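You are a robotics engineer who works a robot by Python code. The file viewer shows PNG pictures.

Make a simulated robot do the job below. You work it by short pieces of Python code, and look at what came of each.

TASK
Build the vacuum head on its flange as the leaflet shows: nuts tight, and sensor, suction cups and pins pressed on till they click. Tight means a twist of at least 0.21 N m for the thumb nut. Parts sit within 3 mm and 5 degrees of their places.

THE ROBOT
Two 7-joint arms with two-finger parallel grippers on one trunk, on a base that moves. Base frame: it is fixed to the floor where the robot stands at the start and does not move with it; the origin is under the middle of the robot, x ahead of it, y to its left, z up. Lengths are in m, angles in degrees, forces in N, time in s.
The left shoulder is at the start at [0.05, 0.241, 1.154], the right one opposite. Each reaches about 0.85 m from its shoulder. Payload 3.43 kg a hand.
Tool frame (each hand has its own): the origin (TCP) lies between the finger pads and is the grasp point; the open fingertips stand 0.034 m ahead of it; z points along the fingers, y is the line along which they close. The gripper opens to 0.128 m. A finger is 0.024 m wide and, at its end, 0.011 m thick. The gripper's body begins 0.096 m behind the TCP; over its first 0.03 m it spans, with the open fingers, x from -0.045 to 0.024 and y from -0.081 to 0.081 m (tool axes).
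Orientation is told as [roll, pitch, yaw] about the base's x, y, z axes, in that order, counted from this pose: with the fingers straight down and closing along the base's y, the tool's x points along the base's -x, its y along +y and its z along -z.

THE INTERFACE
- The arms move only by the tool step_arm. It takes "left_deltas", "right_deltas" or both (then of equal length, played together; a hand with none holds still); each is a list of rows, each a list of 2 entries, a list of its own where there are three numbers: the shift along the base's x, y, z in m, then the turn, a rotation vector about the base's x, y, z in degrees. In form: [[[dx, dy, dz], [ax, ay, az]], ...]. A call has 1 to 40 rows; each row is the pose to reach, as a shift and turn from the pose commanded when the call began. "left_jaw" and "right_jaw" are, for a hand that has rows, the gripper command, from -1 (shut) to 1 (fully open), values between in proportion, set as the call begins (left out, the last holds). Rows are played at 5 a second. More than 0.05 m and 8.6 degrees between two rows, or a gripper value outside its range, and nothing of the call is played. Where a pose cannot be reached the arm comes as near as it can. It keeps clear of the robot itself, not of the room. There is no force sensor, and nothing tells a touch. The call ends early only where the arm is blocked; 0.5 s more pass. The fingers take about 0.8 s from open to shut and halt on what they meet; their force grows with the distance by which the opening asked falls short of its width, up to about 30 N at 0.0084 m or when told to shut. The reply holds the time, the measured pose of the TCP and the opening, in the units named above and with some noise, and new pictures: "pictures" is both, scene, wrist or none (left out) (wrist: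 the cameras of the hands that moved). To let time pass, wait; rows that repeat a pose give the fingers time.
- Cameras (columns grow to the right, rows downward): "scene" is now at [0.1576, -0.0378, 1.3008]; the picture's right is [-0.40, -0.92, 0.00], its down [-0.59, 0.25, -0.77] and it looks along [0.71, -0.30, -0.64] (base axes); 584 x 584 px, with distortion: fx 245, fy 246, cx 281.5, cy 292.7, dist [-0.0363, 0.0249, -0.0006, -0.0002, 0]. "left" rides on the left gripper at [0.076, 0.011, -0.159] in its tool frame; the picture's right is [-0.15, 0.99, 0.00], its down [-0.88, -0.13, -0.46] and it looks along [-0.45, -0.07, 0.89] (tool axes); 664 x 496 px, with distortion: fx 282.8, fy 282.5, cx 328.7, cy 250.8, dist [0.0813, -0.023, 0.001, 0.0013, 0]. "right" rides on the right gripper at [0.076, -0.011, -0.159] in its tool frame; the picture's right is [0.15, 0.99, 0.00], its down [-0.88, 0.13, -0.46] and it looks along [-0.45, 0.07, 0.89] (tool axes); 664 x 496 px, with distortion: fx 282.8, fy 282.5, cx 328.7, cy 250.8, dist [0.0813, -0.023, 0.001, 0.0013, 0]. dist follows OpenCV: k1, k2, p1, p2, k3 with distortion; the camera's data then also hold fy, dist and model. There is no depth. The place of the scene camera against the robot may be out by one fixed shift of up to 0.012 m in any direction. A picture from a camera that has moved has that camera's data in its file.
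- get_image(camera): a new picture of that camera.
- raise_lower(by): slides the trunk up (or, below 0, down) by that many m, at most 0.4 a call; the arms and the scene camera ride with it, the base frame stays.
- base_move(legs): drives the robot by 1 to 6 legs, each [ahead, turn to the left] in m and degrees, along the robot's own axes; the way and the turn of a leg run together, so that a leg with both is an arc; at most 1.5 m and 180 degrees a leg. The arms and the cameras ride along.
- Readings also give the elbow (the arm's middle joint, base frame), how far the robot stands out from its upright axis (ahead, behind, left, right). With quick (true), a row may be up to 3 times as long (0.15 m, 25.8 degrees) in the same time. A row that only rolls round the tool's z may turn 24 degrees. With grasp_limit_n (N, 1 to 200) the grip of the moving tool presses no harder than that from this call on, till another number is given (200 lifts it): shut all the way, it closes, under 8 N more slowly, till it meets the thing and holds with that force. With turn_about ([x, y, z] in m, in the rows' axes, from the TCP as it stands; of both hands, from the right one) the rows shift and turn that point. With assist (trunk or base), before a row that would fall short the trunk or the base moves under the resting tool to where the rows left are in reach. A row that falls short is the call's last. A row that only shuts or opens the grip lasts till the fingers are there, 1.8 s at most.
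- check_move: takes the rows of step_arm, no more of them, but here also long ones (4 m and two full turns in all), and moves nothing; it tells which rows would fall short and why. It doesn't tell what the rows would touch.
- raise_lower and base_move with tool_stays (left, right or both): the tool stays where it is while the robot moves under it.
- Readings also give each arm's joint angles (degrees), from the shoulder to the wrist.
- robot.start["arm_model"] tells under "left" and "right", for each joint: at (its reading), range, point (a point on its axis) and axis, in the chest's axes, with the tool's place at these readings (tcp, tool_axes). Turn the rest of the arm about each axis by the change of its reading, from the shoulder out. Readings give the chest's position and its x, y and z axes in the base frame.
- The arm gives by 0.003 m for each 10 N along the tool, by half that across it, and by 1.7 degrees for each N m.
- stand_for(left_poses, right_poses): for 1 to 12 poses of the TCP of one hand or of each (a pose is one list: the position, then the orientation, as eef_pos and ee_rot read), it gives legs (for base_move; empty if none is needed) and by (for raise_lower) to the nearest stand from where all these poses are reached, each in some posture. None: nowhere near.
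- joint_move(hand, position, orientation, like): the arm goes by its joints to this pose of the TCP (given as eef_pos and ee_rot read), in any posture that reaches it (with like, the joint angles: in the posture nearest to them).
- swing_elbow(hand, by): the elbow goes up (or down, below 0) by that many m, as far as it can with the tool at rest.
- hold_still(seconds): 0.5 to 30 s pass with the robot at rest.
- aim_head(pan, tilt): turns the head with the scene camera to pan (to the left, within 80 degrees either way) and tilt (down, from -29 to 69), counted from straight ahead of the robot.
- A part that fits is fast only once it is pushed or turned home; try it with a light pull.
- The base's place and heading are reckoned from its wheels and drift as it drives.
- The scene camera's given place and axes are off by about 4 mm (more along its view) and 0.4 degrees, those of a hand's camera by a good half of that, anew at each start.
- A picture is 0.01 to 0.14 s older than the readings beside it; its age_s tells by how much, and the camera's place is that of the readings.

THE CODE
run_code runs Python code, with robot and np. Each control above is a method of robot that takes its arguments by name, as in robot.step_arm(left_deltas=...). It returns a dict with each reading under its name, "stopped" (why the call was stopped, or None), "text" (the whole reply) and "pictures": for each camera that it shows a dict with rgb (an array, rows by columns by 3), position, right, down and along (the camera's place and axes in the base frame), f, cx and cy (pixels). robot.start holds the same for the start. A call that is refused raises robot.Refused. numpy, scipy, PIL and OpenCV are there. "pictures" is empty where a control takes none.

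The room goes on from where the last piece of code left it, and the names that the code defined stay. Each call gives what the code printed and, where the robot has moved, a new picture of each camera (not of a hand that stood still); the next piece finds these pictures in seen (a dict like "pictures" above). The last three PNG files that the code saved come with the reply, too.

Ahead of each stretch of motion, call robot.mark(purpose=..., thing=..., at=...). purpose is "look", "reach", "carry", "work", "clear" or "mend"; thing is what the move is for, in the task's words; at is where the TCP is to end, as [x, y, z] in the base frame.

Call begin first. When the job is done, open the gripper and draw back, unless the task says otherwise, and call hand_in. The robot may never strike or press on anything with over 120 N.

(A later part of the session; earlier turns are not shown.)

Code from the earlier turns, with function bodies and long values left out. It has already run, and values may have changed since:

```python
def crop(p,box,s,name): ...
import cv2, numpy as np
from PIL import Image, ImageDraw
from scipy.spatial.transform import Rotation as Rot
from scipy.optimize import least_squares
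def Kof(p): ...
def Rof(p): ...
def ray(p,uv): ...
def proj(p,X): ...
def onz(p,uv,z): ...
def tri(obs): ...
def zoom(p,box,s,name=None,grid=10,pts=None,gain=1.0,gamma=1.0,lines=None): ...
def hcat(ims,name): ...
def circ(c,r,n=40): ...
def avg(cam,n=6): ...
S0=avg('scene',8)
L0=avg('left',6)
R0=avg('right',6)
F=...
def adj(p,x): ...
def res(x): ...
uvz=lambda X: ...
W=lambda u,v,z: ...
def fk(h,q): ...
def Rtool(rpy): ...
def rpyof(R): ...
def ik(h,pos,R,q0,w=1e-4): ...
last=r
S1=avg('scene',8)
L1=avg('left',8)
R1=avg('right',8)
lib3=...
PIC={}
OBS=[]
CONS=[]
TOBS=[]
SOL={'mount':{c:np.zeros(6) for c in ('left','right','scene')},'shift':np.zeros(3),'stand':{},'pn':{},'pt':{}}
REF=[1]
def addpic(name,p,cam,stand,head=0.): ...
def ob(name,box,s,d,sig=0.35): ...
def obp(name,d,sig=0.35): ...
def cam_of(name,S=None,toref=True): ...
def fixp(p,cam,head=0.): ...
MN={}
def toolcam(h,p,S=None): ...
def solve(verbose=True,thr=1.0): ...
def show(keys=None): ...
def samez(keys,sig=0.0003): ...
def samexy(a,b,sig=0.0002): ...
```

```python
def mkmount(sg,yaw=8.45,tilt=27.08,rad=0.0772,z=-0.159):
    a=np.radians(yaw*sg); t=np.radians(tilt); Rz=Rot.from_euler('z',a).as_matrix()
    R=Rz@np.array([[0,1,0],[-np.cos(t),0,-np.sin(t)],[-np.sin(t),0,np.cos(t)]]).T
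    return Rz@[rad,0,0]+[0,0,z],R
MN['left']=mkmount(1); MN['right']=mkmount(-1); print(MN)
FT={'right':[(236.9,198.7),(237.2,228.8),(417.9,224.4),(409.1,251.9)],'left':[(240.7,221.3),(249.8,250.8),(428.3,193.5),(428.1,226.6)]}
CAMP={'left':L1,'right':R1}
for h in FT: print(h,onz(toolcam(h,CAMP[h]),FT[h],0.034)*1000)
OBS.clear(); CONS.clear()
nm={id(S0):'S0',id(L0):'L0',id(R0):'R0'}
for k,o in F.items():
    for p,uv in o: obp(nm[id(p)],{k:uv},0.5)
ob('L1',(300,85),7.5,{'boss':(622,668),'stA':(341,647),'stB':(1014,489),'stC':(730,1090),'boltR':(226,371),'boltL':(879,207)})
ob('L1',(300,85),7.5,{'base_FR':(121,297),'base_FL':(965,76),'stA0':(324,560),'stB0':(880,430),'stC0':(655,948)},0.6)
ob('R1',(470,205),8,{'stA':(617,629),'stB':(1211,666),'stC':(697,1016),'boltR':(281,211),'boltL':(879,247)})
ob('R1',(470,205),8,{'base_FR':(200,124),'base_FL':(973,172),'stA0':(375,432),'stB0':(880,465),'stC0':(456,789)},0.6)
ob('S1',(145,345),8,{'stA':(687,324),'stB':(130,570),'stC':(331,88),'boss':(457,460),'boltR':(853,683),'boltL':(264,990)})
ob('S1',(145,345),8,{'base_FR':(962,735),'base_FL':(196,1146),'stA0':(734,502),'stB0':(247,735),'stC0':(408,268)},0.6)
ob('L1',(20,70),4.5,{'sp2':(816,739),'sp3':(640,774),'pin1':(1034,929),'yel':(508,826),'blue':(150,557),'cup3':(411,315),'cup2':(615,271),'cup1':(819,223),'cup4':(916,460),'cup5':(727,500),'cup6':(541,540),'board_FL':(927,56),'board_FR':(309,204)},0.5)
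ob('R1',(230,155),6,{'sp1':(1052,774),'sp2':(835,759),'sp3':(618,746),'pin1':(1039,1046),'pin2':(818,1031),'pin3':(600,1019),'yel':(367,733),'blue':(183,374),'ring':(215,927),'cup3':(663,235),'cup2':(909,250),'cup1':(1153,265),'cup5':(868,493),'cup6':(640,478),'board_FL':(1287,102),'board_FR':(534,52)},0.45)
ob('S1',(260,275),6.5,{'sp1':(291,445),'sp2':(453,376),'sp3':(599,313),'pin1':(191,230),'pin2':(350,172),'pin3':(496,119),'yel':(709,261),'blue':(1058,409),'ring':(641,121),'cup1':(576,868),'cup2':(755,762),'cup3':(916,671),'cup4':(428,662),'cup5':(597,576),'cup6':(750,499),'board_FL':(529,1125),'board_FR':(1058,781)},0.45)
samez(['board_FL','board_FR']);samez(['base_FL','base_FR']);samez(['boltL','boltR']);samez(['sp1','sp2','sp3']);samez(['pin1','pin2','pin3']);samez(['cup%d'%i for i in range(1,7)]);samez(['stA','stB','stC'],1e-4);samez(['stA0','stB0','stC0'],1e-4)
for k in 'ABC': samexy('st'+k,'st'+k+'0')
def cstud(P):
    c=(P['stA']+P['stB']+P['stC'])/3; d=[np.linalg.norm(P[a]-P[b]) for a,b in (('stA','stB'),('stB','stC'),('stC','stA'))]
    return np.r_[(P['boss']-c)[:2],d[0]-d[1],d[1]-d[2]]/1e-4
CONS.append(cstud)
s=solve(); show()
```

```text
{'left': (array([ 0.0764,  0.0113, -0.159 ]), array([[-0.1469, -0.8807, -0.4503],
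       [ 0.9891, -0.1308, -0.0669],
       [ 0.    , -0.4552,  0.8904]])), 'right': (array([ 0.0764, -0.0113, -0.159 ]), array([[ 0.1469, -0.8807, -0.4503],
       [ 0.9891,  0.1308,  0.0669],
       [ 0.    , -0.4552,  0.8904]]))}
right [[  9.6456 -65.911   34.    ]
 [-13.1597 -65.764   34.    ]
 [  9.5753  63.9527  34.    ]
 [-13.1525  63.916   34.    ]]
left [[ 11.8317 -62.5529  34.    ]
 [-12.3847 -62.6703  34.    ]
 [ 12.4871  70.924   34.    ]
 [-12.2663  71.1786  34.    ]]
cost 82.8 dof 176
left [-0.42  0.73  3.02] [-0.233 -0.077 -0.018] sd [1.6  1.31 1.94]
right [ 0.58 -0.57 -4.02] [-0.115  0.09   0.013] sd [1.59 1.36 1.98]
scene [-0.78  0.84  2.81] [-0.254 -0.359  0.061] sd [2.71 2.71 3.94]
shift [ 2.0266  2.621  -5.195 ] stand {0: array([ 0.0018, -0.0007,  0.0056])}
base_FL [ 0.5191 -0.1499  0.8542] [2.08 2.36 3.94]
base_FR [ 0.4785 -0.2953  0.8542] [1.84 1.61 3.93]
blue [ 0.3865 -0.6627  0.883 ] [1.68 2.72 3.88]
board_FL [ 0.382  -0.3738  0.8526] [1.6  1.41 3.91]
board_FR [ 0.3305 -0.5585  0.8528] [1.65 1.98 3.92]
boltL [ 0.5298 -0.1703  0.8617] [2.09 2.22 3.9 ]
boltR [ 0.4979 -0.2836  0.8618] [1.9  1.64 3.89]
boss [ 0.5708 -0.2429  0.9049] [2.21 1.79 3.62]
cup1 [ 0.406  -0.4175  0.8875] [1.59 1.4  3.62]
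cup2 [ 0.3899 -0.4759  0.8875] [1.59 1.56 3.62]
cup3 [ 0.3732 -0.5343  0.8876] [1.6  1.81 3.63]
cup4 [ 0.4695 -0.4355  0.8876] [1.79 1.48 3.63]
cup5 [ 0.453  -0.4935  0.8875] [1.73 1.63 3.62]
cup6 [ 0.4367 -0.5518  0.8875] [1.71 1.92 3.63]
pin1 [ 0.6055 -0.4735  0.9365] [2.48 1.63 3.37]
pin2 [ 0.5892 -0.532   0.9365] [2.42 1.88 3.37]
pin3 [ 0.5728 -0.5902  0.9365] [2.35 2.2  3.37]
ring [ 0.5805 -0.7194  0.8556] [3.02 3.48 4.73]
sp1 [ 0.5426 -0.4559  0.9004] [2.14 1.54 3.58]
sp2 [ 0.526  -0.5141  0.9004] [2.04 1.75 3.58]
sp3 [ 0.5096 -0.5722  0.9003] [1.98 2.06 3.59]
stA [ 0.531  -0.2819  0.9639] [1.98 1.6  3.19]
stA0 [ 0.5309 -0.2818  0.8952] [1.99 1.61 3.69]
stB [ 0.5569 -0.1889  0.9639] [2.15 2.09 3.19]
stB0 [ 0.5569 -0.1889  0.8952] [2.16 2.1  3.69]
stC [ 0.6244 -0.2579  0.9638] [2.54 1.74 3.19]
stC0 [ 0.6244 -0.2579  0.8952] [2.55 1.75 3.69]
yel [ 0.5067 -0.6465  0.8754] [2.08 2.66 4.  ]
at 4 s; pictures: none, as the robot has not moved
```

```python
def ftc(h):
    def c(S):
        q=toolcam(h,CAMP[h],S); X=onz(q,FT[h],0.0335)
        return [X[:,1].mean()/0.0003,X[:,0].mean()/0.0008,((X[2:,1].mean()-X[:2,1].mean())-0.129)/0.002]
    return c
def ftd(S):
    w=[]
    for h in FT:
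        X=onz(toolcam(h,CAMP[h],S),FT[h],0.0335); w.append([X[2:,1].mean()-X[:2,1].mean(),X[:,0].mean()])
    return (np.array(w[0])-w[1])/0.0004
TOBS[:]=[ftc('left'),ftc('right'),ftd]
s=solve(); show(['blue','boss','stA0','board_FL','yel','ring'])
lib4=r'''
from scipy.spatial.transform import Slerp
CMD={}; LOG=[]
def sync(r,hands=('left','right')):
    for h in hands: CMD[h]=(np.array(r[h+'_eef_pos'],float),Rtool(r[h+'_ee_rot']))
def jaw(w): return float(np.clip(w/0.064-1,-1,1))
def asR(o):
    if o is None: return None
    if np.isscalar(o): return Rtool([0,0,o])
    o=np.array(o,float); return o if o.shape==(3,3) else Rtool(o)
def dense(h,wps,rnd=0.03):
    P=[CMD[h][0]]; Rs=[CMD[h][1]]
    for p,o in wps:
        P.append(np.array(p,float)); Rs.append(Rs[-1] if o is None else asR(o))
    P=np.array(P); n=len(P); sl=Slerp(np.arange(n),Rot.from_matrix(np.array(Rs)))
    L=np.linalg.norm(np.diff(P,axis=0),axis=1)+1e-9
    lin=lambda t:np.array([np.interp(t,np.arange(n),P[:,k]) for k in range(3)])
    T=np.linspace(0,n-1,200*(n-1)+1); X=lin(T).T
    for i in range(1,n-1):
        d=min(rnd,0.45*L[i-1],0.45*L[i]); a=i-d/L[i-1]; b=i+d/L[i]; m=(T>a)&(T<b)
        u=np.where(T[m]<i,.5*(T[m]-a)/(i-a),.5+.5*(T[m]-i)/(b-i))[:,None]
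        X[m]=(1-u)**2*lin(a)+2*u*(1-u)*P[i]+u**2*lin(b)
    return X,sl(T)
def plan(h,wps,v=0.04,w=7.,rnd=0.03,n=None,ease=True):
    X,Q=dense(h,wps,rnd)
    c=np.maximum(np.linalg.norm(np.diff(X,axis=0),axis=1)/v,np.degrees((Q[1:]*Q[:-1].inv()).magnitude())/w)
    c=np.r_[0,np.cumsum(c+1e-12)]; tot=c[-1]
    N=max(1,int(np.ceil(tot+(2 if ease and tot>1 else 0)-1e-6))); N=max(N,n or 0)
    wt=np.ones(N)
    if ease and N>=3: wt[0]=.45; wt[-1]=.3
    if ease and N>=5: wt[1]=.85; wt[-2]=.7
    t=np.cumsum(wt)/wt.sum()*tot; idx=np.interp(t,c,np.arange(len(c)))
    Xs=np.array([np.interp(idx,np.arange(len(c)),X[:,k]) for k in range(3)]).T
    Qs=Slerp(np.arange(len(c)),Q)(np.clip(idx,0,len(c)-1))
    return [(x,q.as_matrix()) for x,q in zip(Xs,Qs)]
def rows(h,poses):
    p0,R0_=CMD[h]; out=[]; prev=np.zeros(3)
    for x,R in poses:
        rv=Rot.from_matrix(R@R0_.T).as_rotvec(); a=np.linalg.norm(rv)
        if a>1e-6:
            c=[rv*(a+2*np.pi*k)/a for k in (-1,0,1)]; rv=min(c,key=lambda z:np.linalg.norm(z-prev))
        prev=rv; out.append([[float(t) for t in x-p0],[float(t) for t in np.degrees(rv)]])
    return out
def campose(h,p):
    t,R=MN[h]; Rt=Rof(p)@R.T; return p['position']-Rt@t,Rt
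def play(poses,jaws=None,pics='wrist',quiet=False,**kw):
    global last
    a={h+'_deltas':rows(h,ps) for h,ps in poses.items()}
    for h,wd in (jaws or {}).items(): a[h+'_jaw']=jaw(wd)
    r=robot.step_arm(pictures=pics,**a,**kw) if pics else robot.step_arm(**a,**kw)
    last=r
    for h,ps in poses.items():
        CMD[h]=(np.array(ps[-1][0]),np.array(ps[-1][1]))
        e=(np.array(r[h+'_eef_pos'])-CMD[h][0])*1e3
        msg=f"{h} t={r['time']} cmd {CMD[h][0]} err {e.round(1)} rot {r[h+'_ee_rot']} w {r[h+'_gripper_width']}"
        cp=None
        if h in r['pictures']:
            cp=campose(h,r['pictures'][h]); msg+=f" camerr {((cp[0]-CMD[h][0])*1e3).round(2)} {np.degrees(Rot.from_matrix(cp[1]@CMD[h][1].T).as_rotvec()).round(2)}"
        LOG.append((h,CMD[h],r[h+'_eef_pos'],r[h+'_ee_rot'],cp,r[h+'_joint angles'],r[h+'_gripper_width']))
        if not quiet: print(msg)
    if r['stopped']: print('STOPPED',r['stopped'],r['text'])
    return r
def go(h,wps,wd=None,v=0.04,w=7.,rnd=0.03,n=None,ease=True,**kw):
    return play({h:plan(h,wps,v,w,rnd,n,ease)},None if wd is None else {h:wd},**kw)
def go2(wl,wr,jaws=None,v=0.04,**kw):
    n=max(len(plan('left',wl,v)),len(plan('right',wr,v)))
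    return play({'left':plan('left',wl,v,n=n),'right':plan('right',wr,v,n=n)},jaws,**kw)
def grip(h,wd,**kw): return play({h:[CMD[h]]},{h:wd},**kw)
def chk(h,wps,**kw):
    print(robot.check_move(**{h+'_deltas':rows(h,plan(h,wps,**kw))})['text'])
def Z(p,z): return np.array([p[0],p[1],z])
'''
open('lib4.py','w').write(lib4); exec(lib4)
sync(last)
for h,p in (('left',L1),('right',R1)): print(campose(h,p)[0],rpyof(campose(h,p)[1]),CMD[h][0])
YAW=-15.6
wl=[([0.70,0.06,1.07],YAW)]; wr=[(Z(SOL['pt']['blue'],0.975),YAW)]
chk('left',wl); chk('right',wr)
```

```text
cost 89.5 dof 184
left [-3.41 -0.29  4.6 ] [-0.191 -0.138 -0.011] sd [0.47 0.63 1.44]
right [ 0.87 -1.31 -2.38] [-0.098  0.072  0.03 ] sd [0.49 0.64 1.48]
scene [-0.26  0.89  3.84] [-0.269 -0.318  0.058] sd [2.7  2.7  3.89]
shift [ 2.1307  0.3194 -6.2977] stand {0: array([ 0.0027, -0.0024,  0.0055])}
blue [ 0.3851 -0.6611  0.8856] [1.05 1.26 2.12]
boss [ 0.5676 -0.2459  0.907 ] [1.05 0.71 1.92]
stA0 [ 0.5282 -0.2843  0.8975] [0.99 0.66 1.92]
board_FL [ 0.3808 -0.3753  0.8556] [0.96 0.68 1.89]
yel [ 0.5041 -0.6452  0.878 ] [1.24 1.34 2.26]
ring [ 0.577  -0.7173  0.8585] [2.17 2.04 3.2 ]
[ 0.5308 -0.301   1.1303] [ -0.1334  -0.0536 -19.7352] [ 0.5316 -0.3005  1.1296]
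[ 0.3346 -0.5443  1.1365] [  0.0181  -0.0379 -19.875 ] [ 0.3329 -0.5445  1.1367]
every row is in reach
every row is in reach
at 4 s; pictures: scene
```

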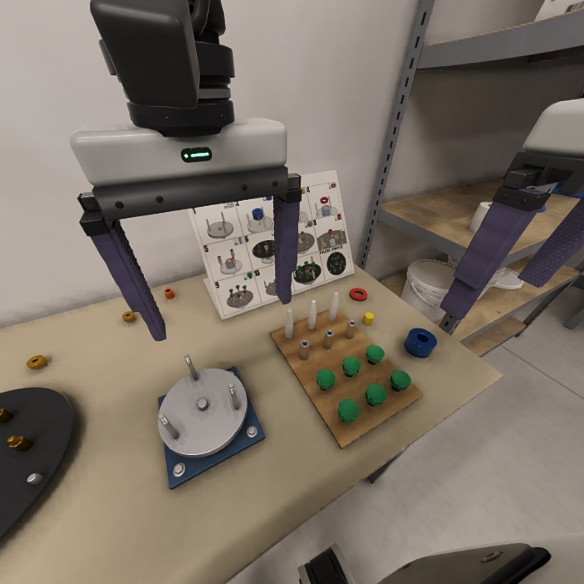

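```python
for h,p in (('left',L1),('right',R1)): CMD[h]=campose(h,p)
robot.mark(purpose='reach',thing='blue housing',at=list(wr[0][0]))
r=go2(wl,wr,{'right':0.084,'left':0.07}); print(r['text'])
S2=avg('scene',8); L2=avg('left',8); R2=avg('right',8)
zoom(S2,(180,165,365,325),7,'leaf.png',grid=0)
```

```text
left t=7.2 cmd [0.7  0.06 1.07] err [0.1 2.6 0.6] rot [-0.2, 0.2, -15.8] w 0.0703 camerr [-0.74  1.97 -0.3 ] [-0.11  0.13 -0.14]
right t=7.2 cmd [ 0.3851 -0.6611  0.975 ] err [-1.3 -1.4  1.4] rot [0.2, 0.2, -15.9] w 0.0836 camerr [-0.06 -1.3   1.3 ] [ 0.1   0.06 -0.52]
time: 7.2
left_eef_pos: [0.7001, 0.0626, 1.0706]
left_ee_rot: [-0.2, 0.2, -15.8]
left_gripper_width: 0.0703
left_joint angles: [140.7, 62.9, -124.7, 105.9, -66.4, 95.9, -138.5]
left_elbow: [0.5239, 0.3011, 1.2664]
right_eef_pos: [0.3838, -0.6625, 0.9764]
right_ee_rot: [0.2, 0.2, -15.9]
right_gripper_width: 0.0836
right_joint angles: [-10.7, 94.4, 18.6, 112.9, -82.7, 95.7, -159.6]
right_elbow: [0.0873, -0.6656, 1.1808]
left joints allow a turn about the tool's z of: [30.0, -310.0]
right joints allow a turn about the tool's z of: [330.0, -10.0]
trunk travel left (down, up): [-0.325, 0.076]
robot x, y, heading: [0.2034, -0.1257, -19.5]
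stands out: [0.453, 0.28, 0.58, 0.611]
chest position: [0.2019, -0.1223, 1.1536]
chest axes: [[0.9405, -0.3397, 0.0], [0.3397, 0.9405, 0.0], [0.0, 0.0, 1.0]]
head pan, tilt: [-23.3, 39.7]
at 7 s; pictures: scene, right, left, leaf.png
```

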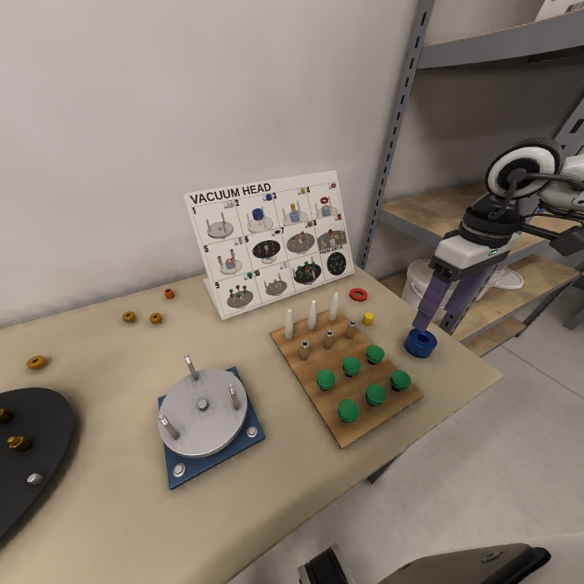

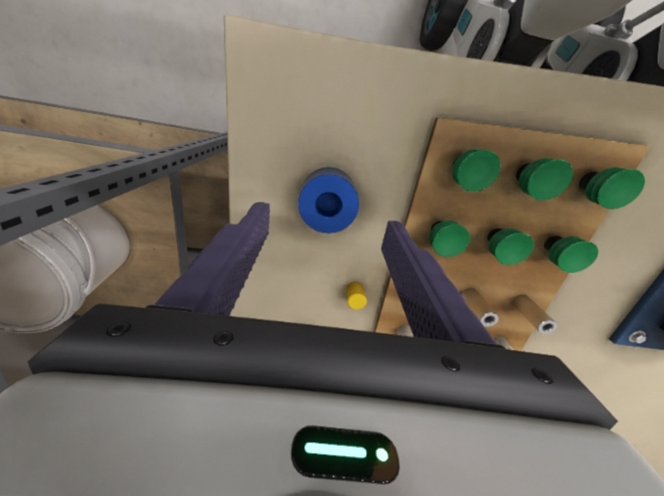

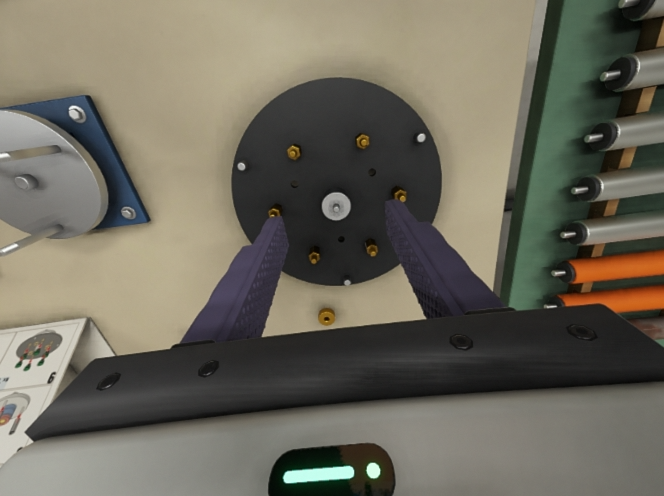

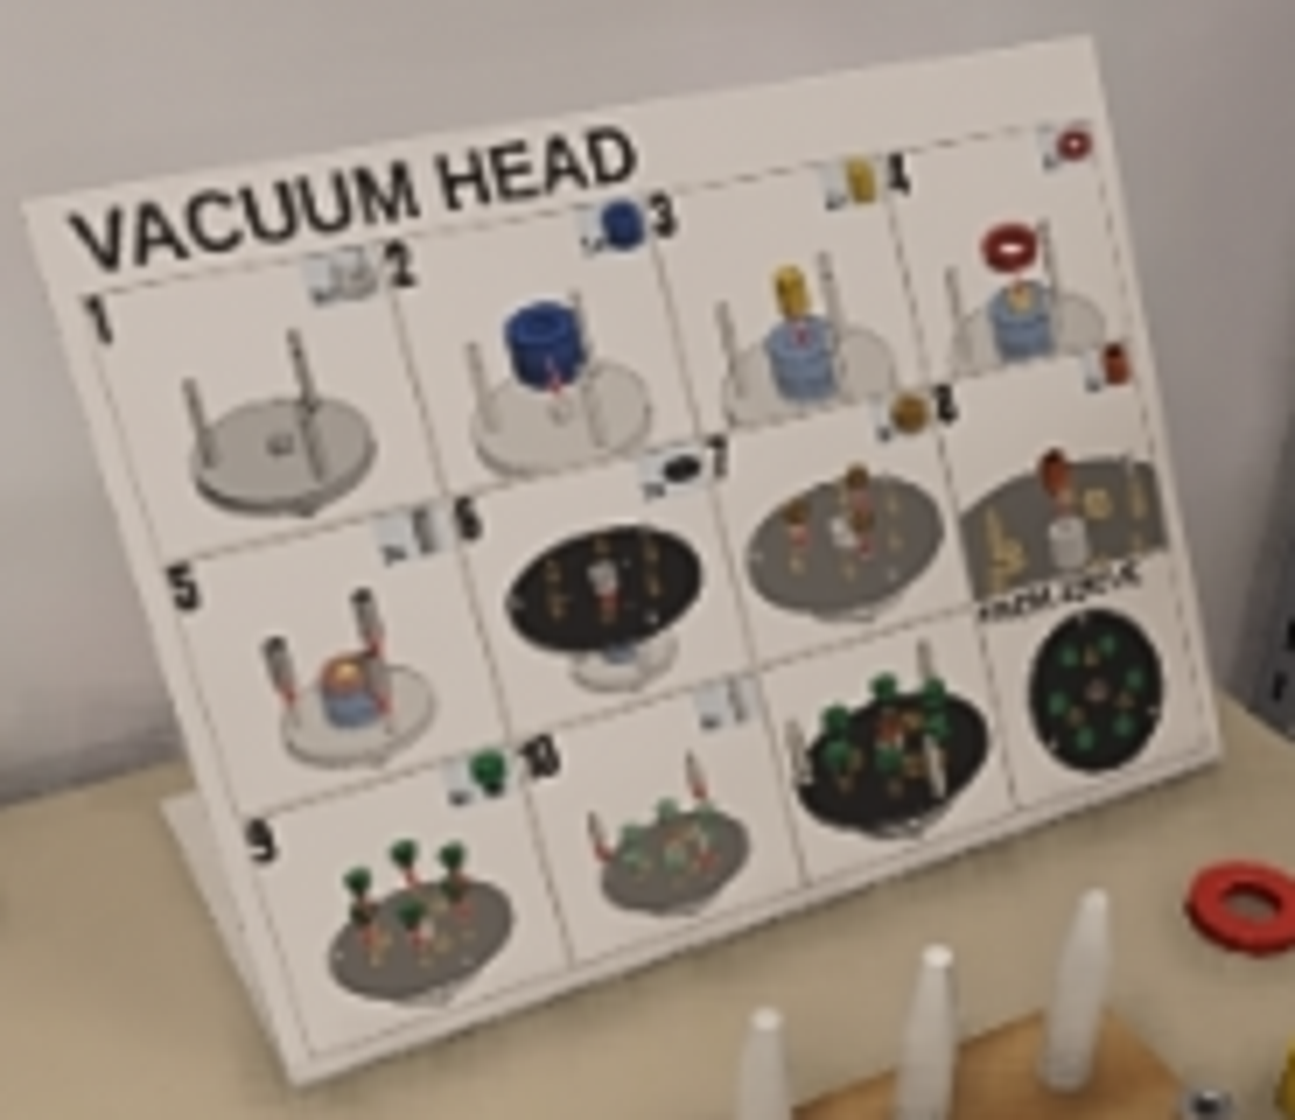

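```python
addpic('S2',S2,'scene',1,-20);addpic('L2',L2,'left',1);addpic('R2',R2,'right',1)
print(R2['position'],r['pictures']['right']['position'],L2['position'],r['pictures']['left']['position'])
lib5=r'''
from scipy.ndimage import map_coordinates, gaussian_filter
def samp(img,uv,order=3):
    uv=np.asarray(uv); sh=uv.shape[:-1]; uv=uv.reshape(-1,2)
    x0=max(0,int(uv[:,0].min())-6); y0=max(0,int(uv[:,1].min())-6)
    sub=img[y0:int(uv[:,1].max())+8,x0:int(uv[:,0].max())+8].astype(float)
    return np.stack([map_coordinates(sub[...,c],[uv[:,1]-y0,uv[:,0]-x0],order=order,mode='nearest') for c in range(sub.shape[2])],-1).reshape(*sh,-1)
def edges(p,uv,nrm,win=2.5,chan=None):
    t=np.arange(-win-.5,win+.51,0.1); S=samp(p['rgb'],uv[:,None,:]+t[None,:,None]*nrm[:,None,:])
    D=S[:,10:]-S[:,:-10]; tt=t[5:-5]
    G=np.linalg.norm(D,axis=2) if chan is None else np.maximum(-(D@np.array(chan,float)),0)
    i=G.argmax(1); g=G.max(1); ok=(i>0)&(i<len(tt)-1)
    Wt=np.maximum(G-0.7*g[:,None],0)*(np.abs(tt[None]-tt[i][:,None])<1.2); off=(Wt*tt).sum(1)/(Wt.sum(1)+1e-9)
    return uv+off[:,None]*nrm,g*ok
def fitc(p,c,r,win=2.5,chan=None,arc=None,fixr=False,n=60,it=3,gmin=4):
    # horizontal circle at height c[2]; arc=(mid,half) in degrees, measured from the direction pointing away from the camera
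    c=np.array(c,float); d=c-p['position']; a0=np.arctan2(d[1],d[0])
    if arc is None: t=np.linspace(0,2*np.pi,n,endpoint=False)
    else:
        arcs=[arc] if np.isscalar(arc[0]) else arc
        t=np.concatenate([np.radians(np.linspace(m-hf,m+hf,n//len(arcs))) for m,hf in arcs])
    e=np.c_[np.cos(t+a0),np.sin(t+a0),0*t]; tg=np.c_[-e[:,1],e[:,0],0*t]
    for k in range(it):
        uv=proj(p,c+r*e); T=proj(p,c+r*e+1e-4*tg)-uv; N=np.c_[T[:,1],-T[:,0]]; N/=np.linalg.norm(N,axis=1)[:,None]
        N*=np.sign(((proj(p,c+1.01*r*e)-uv)*N).sum(1))[:,None]
        E,g=edges(p,uv,N,win if k==0 else min(win,1.5),chan); m=g>gmin
        X=onz(p,E[m],c[2])[:,:2]; w=np.sqrt(np.minimum(g[m]/np.median(g[m]),1.))
        f=lambda x:w*(np.linalg.norm(X-x[:2],axis=1)-(r if fixr else x[2]))*1e3
        s=least_squares(f,np.r_[c[:2],r],loss='soft_l1',f_scale=0.15,x_scale=1e-3); c[:2]=s.x[:2]
        if not fixr: r=s.x[2]
    return dict(c=c,r=r,uv=proj(p,c),E=E[m],rms=float(np.median(np.abs(s.fun))),n=int(m.sum()))
def tile(p,uv,half=20,s=8,lines=None,pts=None,**kw):
    return zoom(p,(uv[0]-half,uv[1]-half,uv[0]+half,uv[1]+half),s,lines=lines,pts=pts,**kw)
def sheet(ims,name,cols=4):
    rs=[hcat(ims[i:i+cols],None) for i in range(0,len(ims),cols)]
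    o=Image.new('RGB',(max(i.width for i in rs),sum(i.height for i in rs))); y=0
    for i in rs: o.paste(i,(0,y)); y+=i.height
    o.save(name)
'''
open('lib5.py','w').write(lib5); exec(lib5)
P=SOL['pt']
q=cam_of('R2')
zoom(q,(280,155,400,320),7,'a.png',pts=proj(q,[P['blue'],P['yel']]))
zoom(q,(420,105,664,355),5,'b.png',pts=proj(q,list(P.values())))
zoom(L2,(220,65,455,335),5,'c.png',gamma=.75)
```

```text
[ 0.3087 -0.6524  1.1354] [ 0.3087 -0.6524  1.1354] [0.6292 0.0939 1.2288] [0.6292 0.0939 1.2288]
at 7 s; pictures: a.png, b.png, c.png
```

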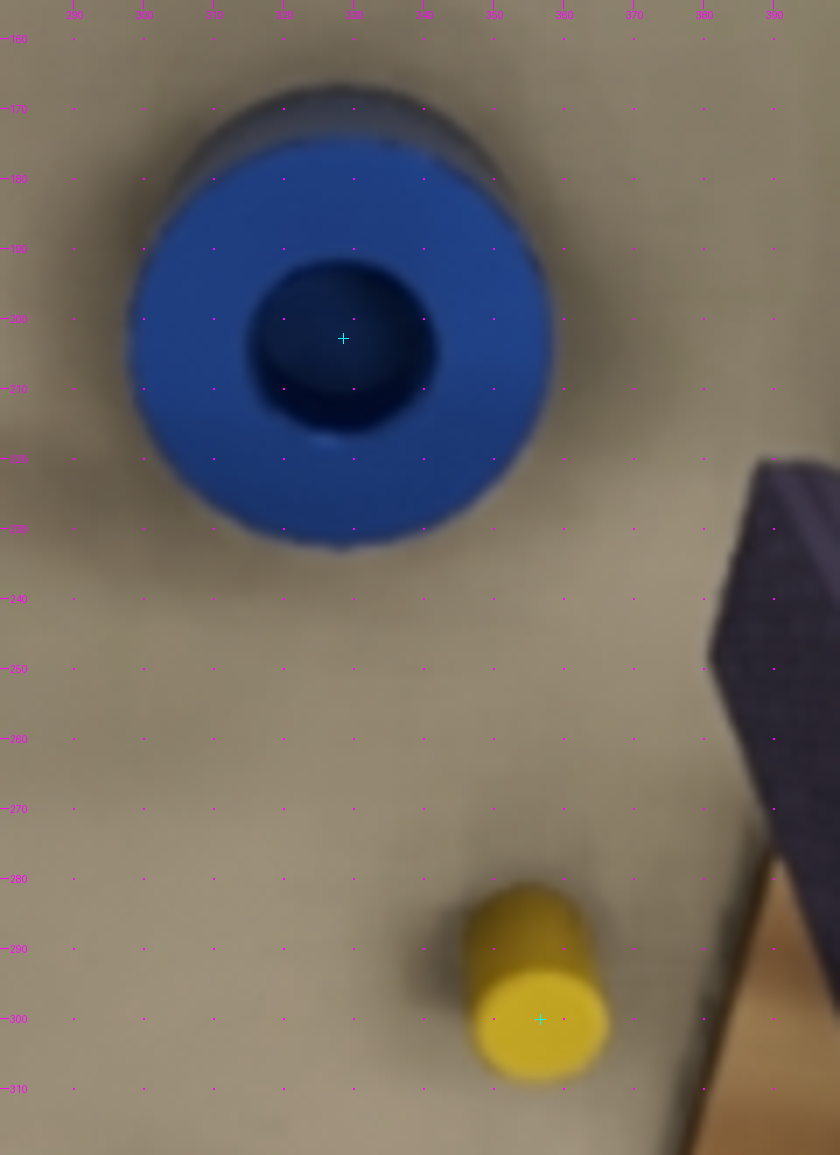

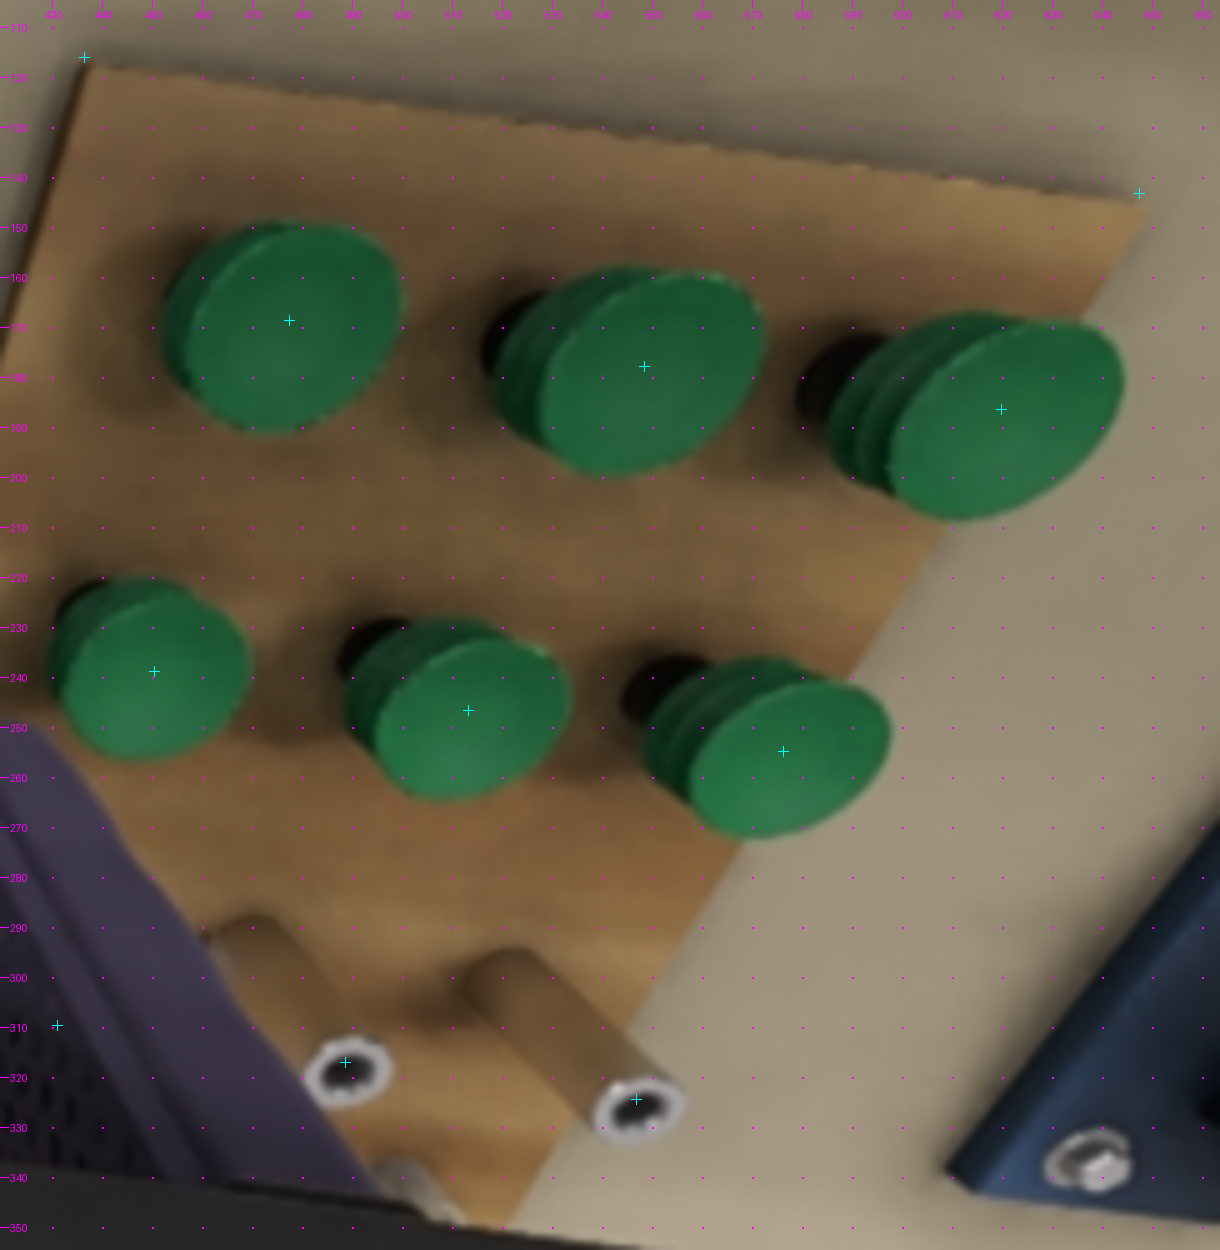

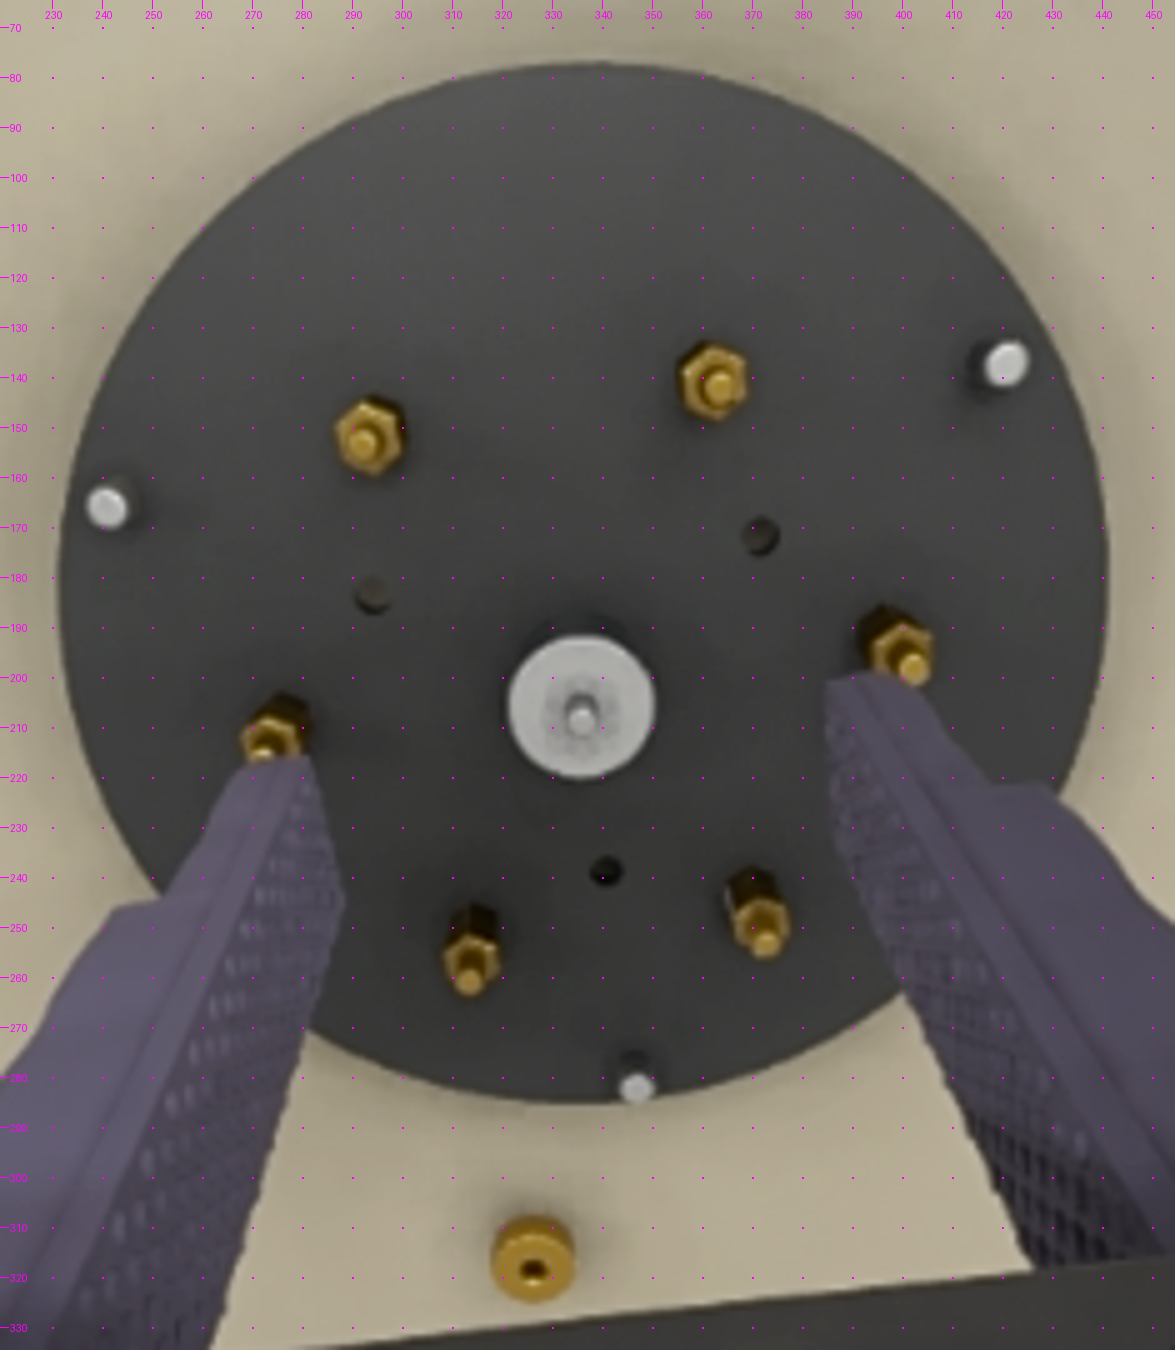

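```python
def setob(name,k,uv,sig):
    OBS[:]=[o for o in OBS if not(o[0]==name and o[1]==k)]; OBS.append((name,k,np.array(uv,float),sig))
ims=[]; 
for n in ('R0','R1','R2','L1','S1'):
    q=cam_of(n)
    for k,r0,arc in (('blue',0.028,None),('yel',0.0095,None)):
        if n=='R0' and k=='yel': continue
        f=fitc(q,P[k],r0,arc=arc); print(n,k,f['c'],round(f['r']*1e3,2),f['rms'],f['n'],f['uv'])
        ims.append(tile(q,f['uv'],35 if k=='blue' else 17.5,4 if k=='blue' else 8,lines=[f['E']],grid=0))
        setob(n,k,f['uv'],0.25)
for n,ks in (('R1','12356'),('R2','123456'),('L1','123456'),('S1','123456')):
    q=cam_of(n)
    for i in ks:
        k='cup'+i; f=fitc(q,P[k],0.018,arc=(0,115)); print(n,k,f['c'],round(f['r']*1e3,2),round(f['rms'],2),f['n']); setob(n,k,f['uv'],0.3)
        if i=='1': ims.append(tile(q,f['uv'],35,4,lines=[f['E']],grid=0))
sheet(ims,'a.png',5)
zoom(L2,(0,85,165,265),6.5,'b.png',pts=proj(cam_of('L2'),list(P.values())))
zoom(S2,(0,275,190,550),4.5,'c.png',gamma=.75)
```

```text
R0 blue [ 0.3862 -0.6612  0.8856] 27.63 0.13784842256318736 58 [108.2567 212.0123]
R1 blue [ 0.386  -0.6616  0.8856] 27.74 0.11590460786448965 60 [259.7336 217.4102]
R1 yel [ 0.5037 -0.645   0.878 ] 10.57 0.1290824625998092 60 [290.7429 276.5404]
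R2 blue [ 0.3872 -0.6618  0.8856] 27.85 0.08345374691780408 60 [328.1645 205.0825]
R2 yel [ 0.5055 -0.6453  0.878 ] 10.68 0.1249189534373657 60 [356.832  301.1014]
L1 blue [ 0.3862 -0.6616  0.8856] 27.93 0.20175314806920863 59 [ 52.9446 194.2146]
L1 yel [ 0.5043 -0.6452  0.878 ] 10.73 0.18992901616766275 60 [132.5723 253.1836]
S1 blue [ 0.3852 -0.6607  0.8856] 27.95 0.18157301078834115 56 [422.1719 337.4225]
S1 yel [ 0.503  -0.6447  0.878 ] 10.29 0.24567871232304325 60 [368.969  315.0275]
R1 cup1 [ 0.4055 -0.4186  0.89  ] 16.54 0.13 60
R1 cup2 [ 0.3894 -0.4764  0.8901] 16.41 0.26 60
R1 cup3 [ 0.3731 -0.5343  0.8901] 16.38 0.1 60
R1 cup5 [ 0.4515 -0.494   0.89  ] 16.69 0.13 60
R1 cup6 [ 0.4355 -0.5516  0.89  ] 16.75 0.14 60
R2 cup1 [ 0.4073 -0.4171  0.89  ] 16.83 0.04 60
R2 cup2 [ 0.3909 -0.4749  0.8901] 16.67 0.14 60
R2 cup3 [ 0.3743 -0.5331  0.8901] 16.8 0.1 60
R2 cup4 [ 0.4702 -0.435   0.8901] 16.85 0.05 60
R2 cup5 [ 0.4539 -0.4929  0.89  ] 16.81 0.14 60
R2 cup6 [ 0.4373 -0.5511  0.89  ] 16.83 0.11 60
L1 cup1 [ 0.4048 -0.4187  0.89  ] 16.9 0.16 60
L1 cup2 [ 0.3888 -0.4771  0.8901] 16.59 0.11 60
L1 cup3 [ 0.3724 -0.5349  0.8901] 16.61 0.13 60
L1 cup4 [ 0.4676 -0.4366  0.8901] 16.83 0.17 60
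L1 cup5 [ 0.4514 -0.4946  0.89  ] 16.7 0.13 60
L1 cup6 [ 0.4353 -0.5531  0.89  ] 16.48 0.16 60
S1 cup1 [ 0.4041 -0.4187  0.89  ] 16.87 0.18 60
S1 cup2 [ 0.388  -0.4762  0.8901] 16.89 0.13 60
S1 cup3 [ 0.3717 -0.5342  0.8901] 17.0 0.14 60
S1 cup4 [ 0.467  -0.4362  0.8901] 16.93 0.18 60
S1 cup5 [ 0.451  -0.4939  0.89  ] 16.84 0.2 60
S1 cup6 [ 0.4346 -0.552   0.89  ] 16.95 0.12 60
at 7 s; pictures: a.png, b.png, c.png
```

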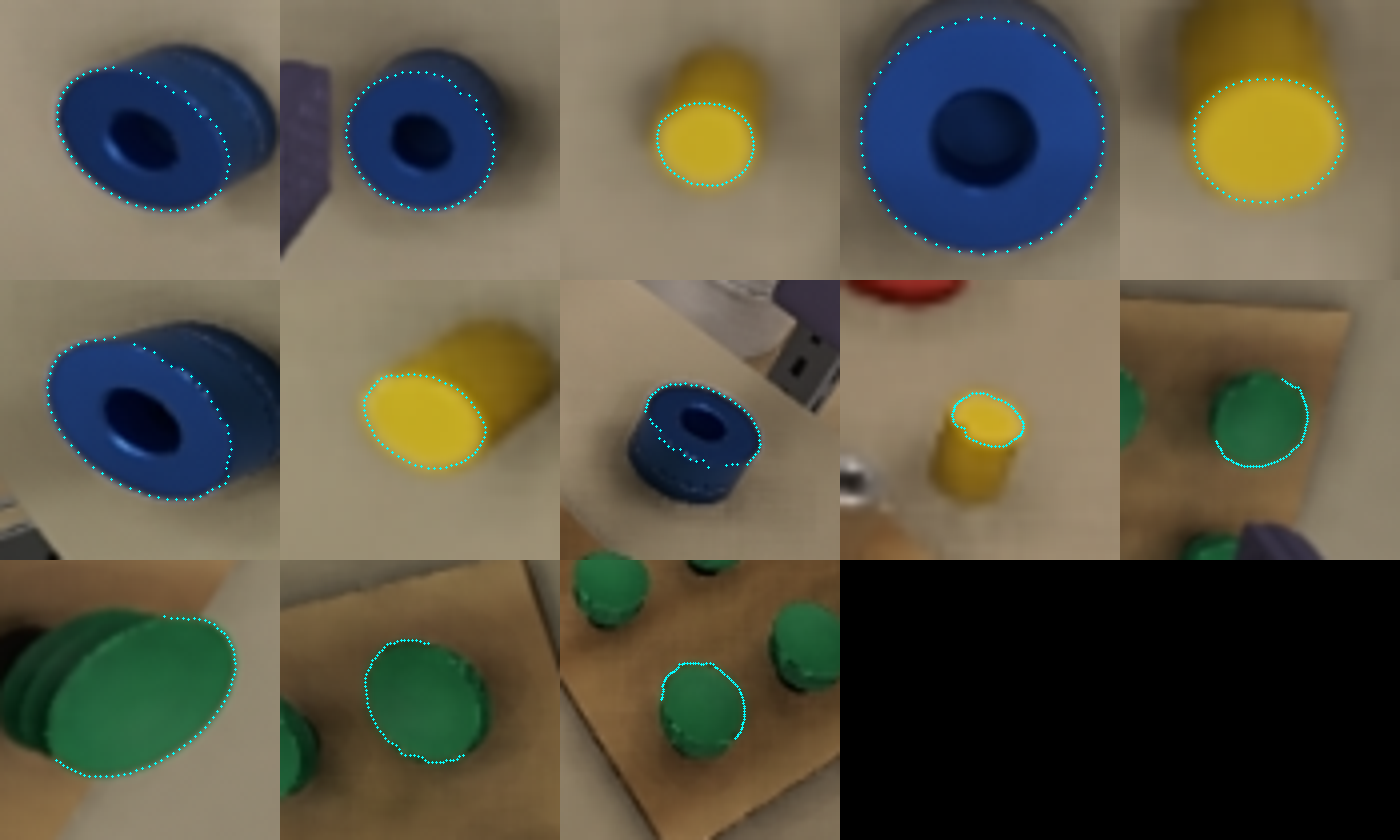

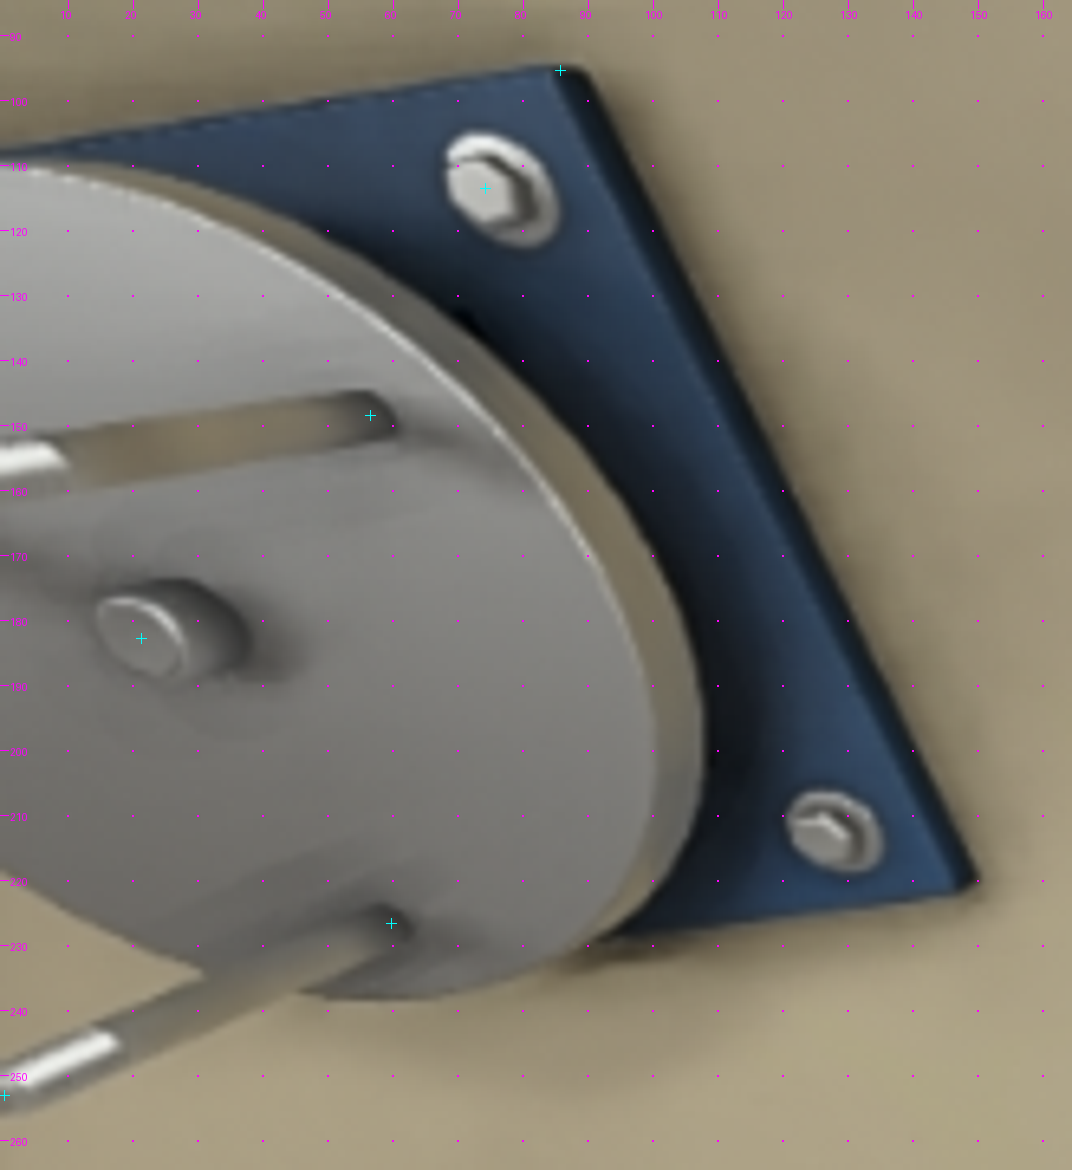

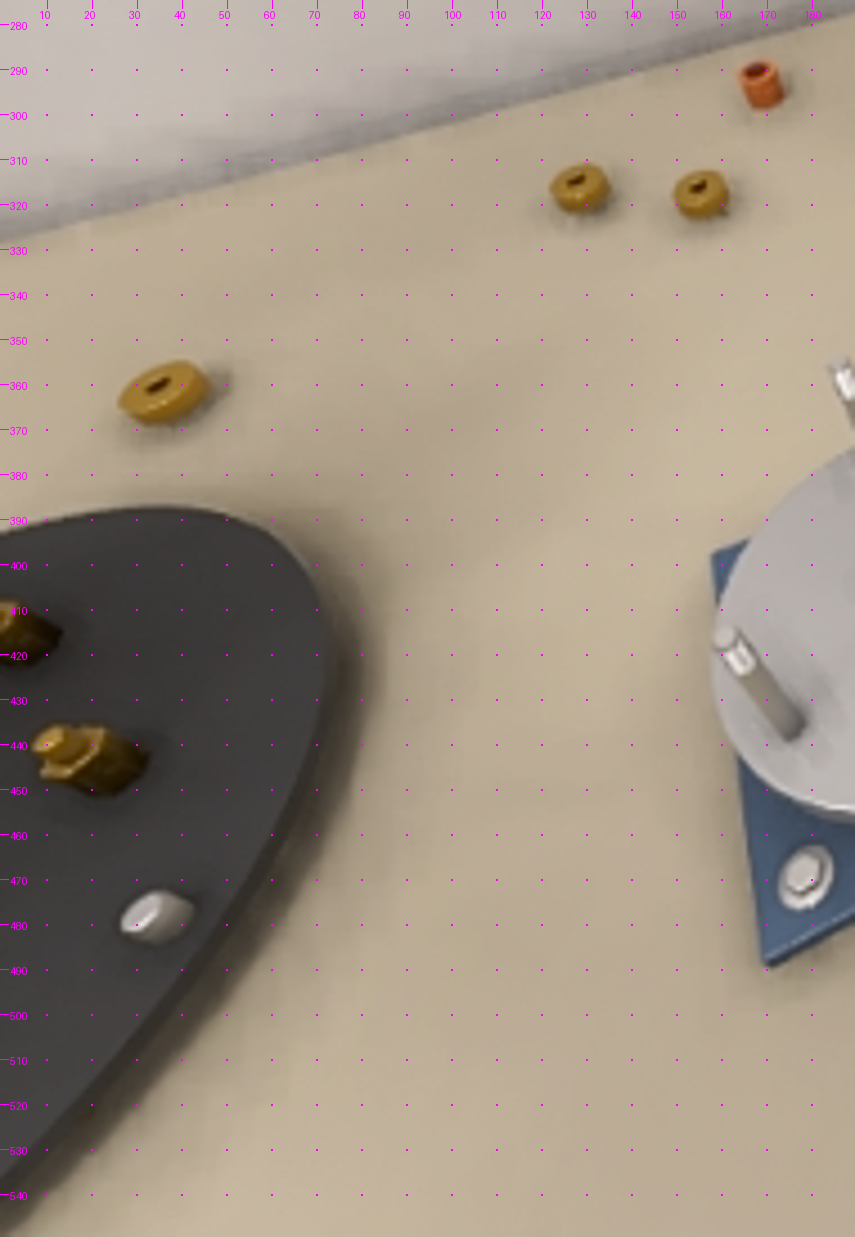

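```python
ob('L2',(220,65),5,{'hA':(373,595),'hB':(760,536),'hC':(606,870),'pgA':(107,508),'pgB':(1006,363),'pgC':(637,1088),'n30':(766,942),'n90':(913,667),'n150':(719,386),'n210':(362,443),'n330':(469,981),'hub':(582,707),'nut1':(534,1269)})
ob('L1',(520,45),6,{'hA':(486,657),'hC':(642,964),'pgA':(281,578),'pgC':(633,1215),'n210':(731,464),'n270':(436,843),'n330':(570,1088)})
ob('S1',(0,275),4.5,{'pgA':(143,916),'n270':(53,742),'nut1':(158,385)},0.5)
ob('S2',(0,275),4.5,{'pgA':(143,916),'n270':(53,742),'nut1':(158,385),'nut2':(576,180),'nut3':(699,186),'sens':(757,70)},0.5)
ob('S2',(145,345),8,{'stA':(687,324),'stB':(130,570),'stC':(331,88),'boss':(457,460),'boltR':(853,683),'boltL':(264,990)},0.6)
ob('S0',(90,220),5,{'hA':(470,409),'hC':(407,318),'pgA':(564,424),'pgB':(134,462),'pgC':(431,241),'n210':(417,415),'n270':(521,323),'n330':(467,257),'hub':(373,345),'nut1':(526,194),'nut2':(790,131),'nut3':(879,151)},0.6)
ob('L2',(0,85),6.5,{'boltL':(480,191),'boss':(140,638)}); ob('L2',(0,85),6.5,{'base_FL':(556,70),'stB0':(371,416),'stC0':(389,925)},0.7)
ob('R2',(420,105),5,{'sp2':(348,1071),'sp1':(639,1109),'boltR':(1103,1169)}); ob('R2',(420,105),5,{'board_FR':(86,66),'board_FL':(1150,206),'base_FR':(972,1187)},0.7)
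samez(['hA','hB','hC'],1e-4);samez(['pgA','pgB','pgC'],1e-4);samez(['n30','n90','n150','n210','n270','n330'],1e-4);samez(['nut1','nut2','nut3'],1e-4)
CONS.append(lambda P:(P['sens'][2]-P['nut1'][2]-0.008)/0.003)
import time; t0=time.time(); s=solve(); show(); print(time.time()-t0)
for n,v in SOL['pn'].items(): print(n,(v[:3]*1e3).round(2),np.degrees(v[3:]).round(3))
```

```text
cost 2979.8 dof 277
left [-3.   -0.25  4.7 ] [-0.185 -0.245 -0.064] sd [0.4  0.59 1.42]
right [ 0.71 -1.63 -2.5 ] [-0.178  0.141 -0.13 ] sd [0.42 0.6  1.46]
scene [-0.15  0.79  3.65] [-0.191 -0.388 -0.031] sd [2.69 2.69 3.88]
shift [ 2.0052  0.0102 -5.8449] stand {0: array([ 0.0017, -0.0036,  0.0069])}
  resid L0 board_FL [-1.1  0.2]
  resid L1 boltR [0.1 1.2]
  resid L1 base_FR [0.  1.1]
  resid R1 boltR [-1.2  0.8]
  resid R2 boltR [ 66.6 -85.2]
  resid R2 board_FL [-1.1  0.2]
  resid R2 base_FR [  80.4 -107.8]
base_FL [ 0.5162 -0.1546  0.8571] [0.9  0.62 1.48]
base_FR [ 0.477  -0.2991  0.8569] [0.91 0.64 1.49]
blue [ 0.3861 -0.6611  0.8877] [0.83 0.57 1.49]
board_FL [ 0.3805 -0.3755  0.8582] [0.83 0.57 1.45]
board_FR [ 0.33   -0.558   0.8583] [0.85 0.59 1.46]
boltL [ 0.5268 -0.1748  0.8647] [0.85 0.56 1.44]
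boltR [ 0.4965 -0.2875  0.8643] [0.88 0.58 1.46]
boss [ 0.5673 -0.2463  0.9075] [0.8  0.5  1.45]
cup1 [ 0.4045 -0.4187  0.8927] [0.79 0.5  1.38]
cup2 [ 0.3886 -0.4763  0.8928] [0.8  0.48 1.39]
cup3 [ 0.3725 -0.534   0.8928] [0.8  0.48 1.39]
cup4 [ 0.4669 -0.4361  0.8928] [0.81 0.49 1.39]
cup5 [ 0.4509 -0.4937  0.8927] [0.81 0.47 1.39]
cup6 [ 0.4348 -0.5515  0.8929] [0.82 0.49 1.4 ]
pin1 [ 0.601  -0.4737  0.9403] [1.02 0.68 1.49]
pin2 [ 0.5854 -0.5316  0.9403] [1.07 0.78 1.49]
pin3 [ 0.5692 -0.5891  0.9403] [1.06 0.84 1.5 ]
ring [ 0.5768 -0.7163  0.8609] [1.94 1.75 2.85]
sp1 [ 0.5386 -0.456   0.9052] [0.89 0.53 1.42]
sp2 [ 0.5224 -0.5135  0.9052] [0.87 0.51 1.42]
sp3 [ 0.5065 -0.571   0.9051] [0.91 0.71 1.44]
stA [ 0.528  -0.2848  0.9663] [0.79 0.49 1.41]
stA0 [ 0.528  -0.2848  0.8981] [0.81 0.52 1.46]
stB [ 0.5536 -0.193   0.9663] [0.81 0.53 1.41]
stB0 [ 0.5536 -0.193   0.898 ] [0.83 0.55 1.46]
stC [ 0.6202 -0.2611  0.9663] [0.84 0.52 1.41]
stC0 [ 0.6203 -0.2611  0.8981] [0.85 0.54 1.46]
yel [ 0.5035 -0.6442  0.8802] [0.89 0.58 1.49]
hA [0.6901 0.0134 0.8733] [0.96 0.69 1.55]
hB [0.7159 0.1057 0.8733] [1.03 0.79 1.55]
hC [0.7827 0.0369 0.8733] [1.08 0.75 1.55]
hub [0.7297 0.0523 0.8988] [1.26 0.78 2.76]
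n150 [0.6756 0.107  0.9058] [0.95 0.73 1.5 ]
n210 [0.6551 0.0333 0.9058] [0.91 0.66 1.5 ]
n270 [ 0.7081 -0.0214  0.9058] [1.04 0.69 1.5 ]
n30 [0.8034 0.0709 0.9058] [1.14 0.8  1.5 ]
n330 [ 0.7827 -0.0026  0.9058] [1.04 0.7  1.5 ]
n90 [0.75   0.1259 0.9058] [1.05 0.79 1.5 ]
nut1 [ 0.9059 -0.041   0.8671] [1.54 0.83 1.87]
nut2 [ 0.9161 -0.2239  0.8671] [2.6  1.24 1.87]
nut3 [ 0.8649 -0.2723  0.8671] [2.43 1.28 1.87]
pgA [ 0.6452 -0.0298  0.8869] [0.9  0.63 1.5 ]
pgB [0.7002 0.1661 0.8869] [1.01 0.82 1.5 ]
pgC [0.8423 0.0203 0.8869] [1.17 0.77 1.5 ]
sens [ 0.9293 -0.3353  0.8751] [5.2  1.85 3.54]
2.6899290084838867
L0 [0.23 0.04 0.24] [-0.027 -0.046  0.025]
L1 [-0.12 -0.12 -0.12] [-0.007  0.011 -0.012]
R0 [0.25 0.11 0.3 ] [ 0.02  -0.066 -0.025]
R1 [ 0.02  0.19 -0.31] [-0.058  0.02  -0.119]
S0 [-0.48 -0.15 -0.01] [-0.008  0.081 -0.036]
S1 [ 0.41 -0.08 -0.09] [-0.019 -0.051  0.054]
L2 [-0.01  0.05 -0.2 ] [ 0.013  0.006 -0.017]
R2 [-0.39 -0.1   0.11] [0.071 0.025 0.17 ]
S2 [0.11 0.05 0.08] [ 0.011 -0.028 -0.005]
at 7 s; pictures: none, as the robot has not moved
```

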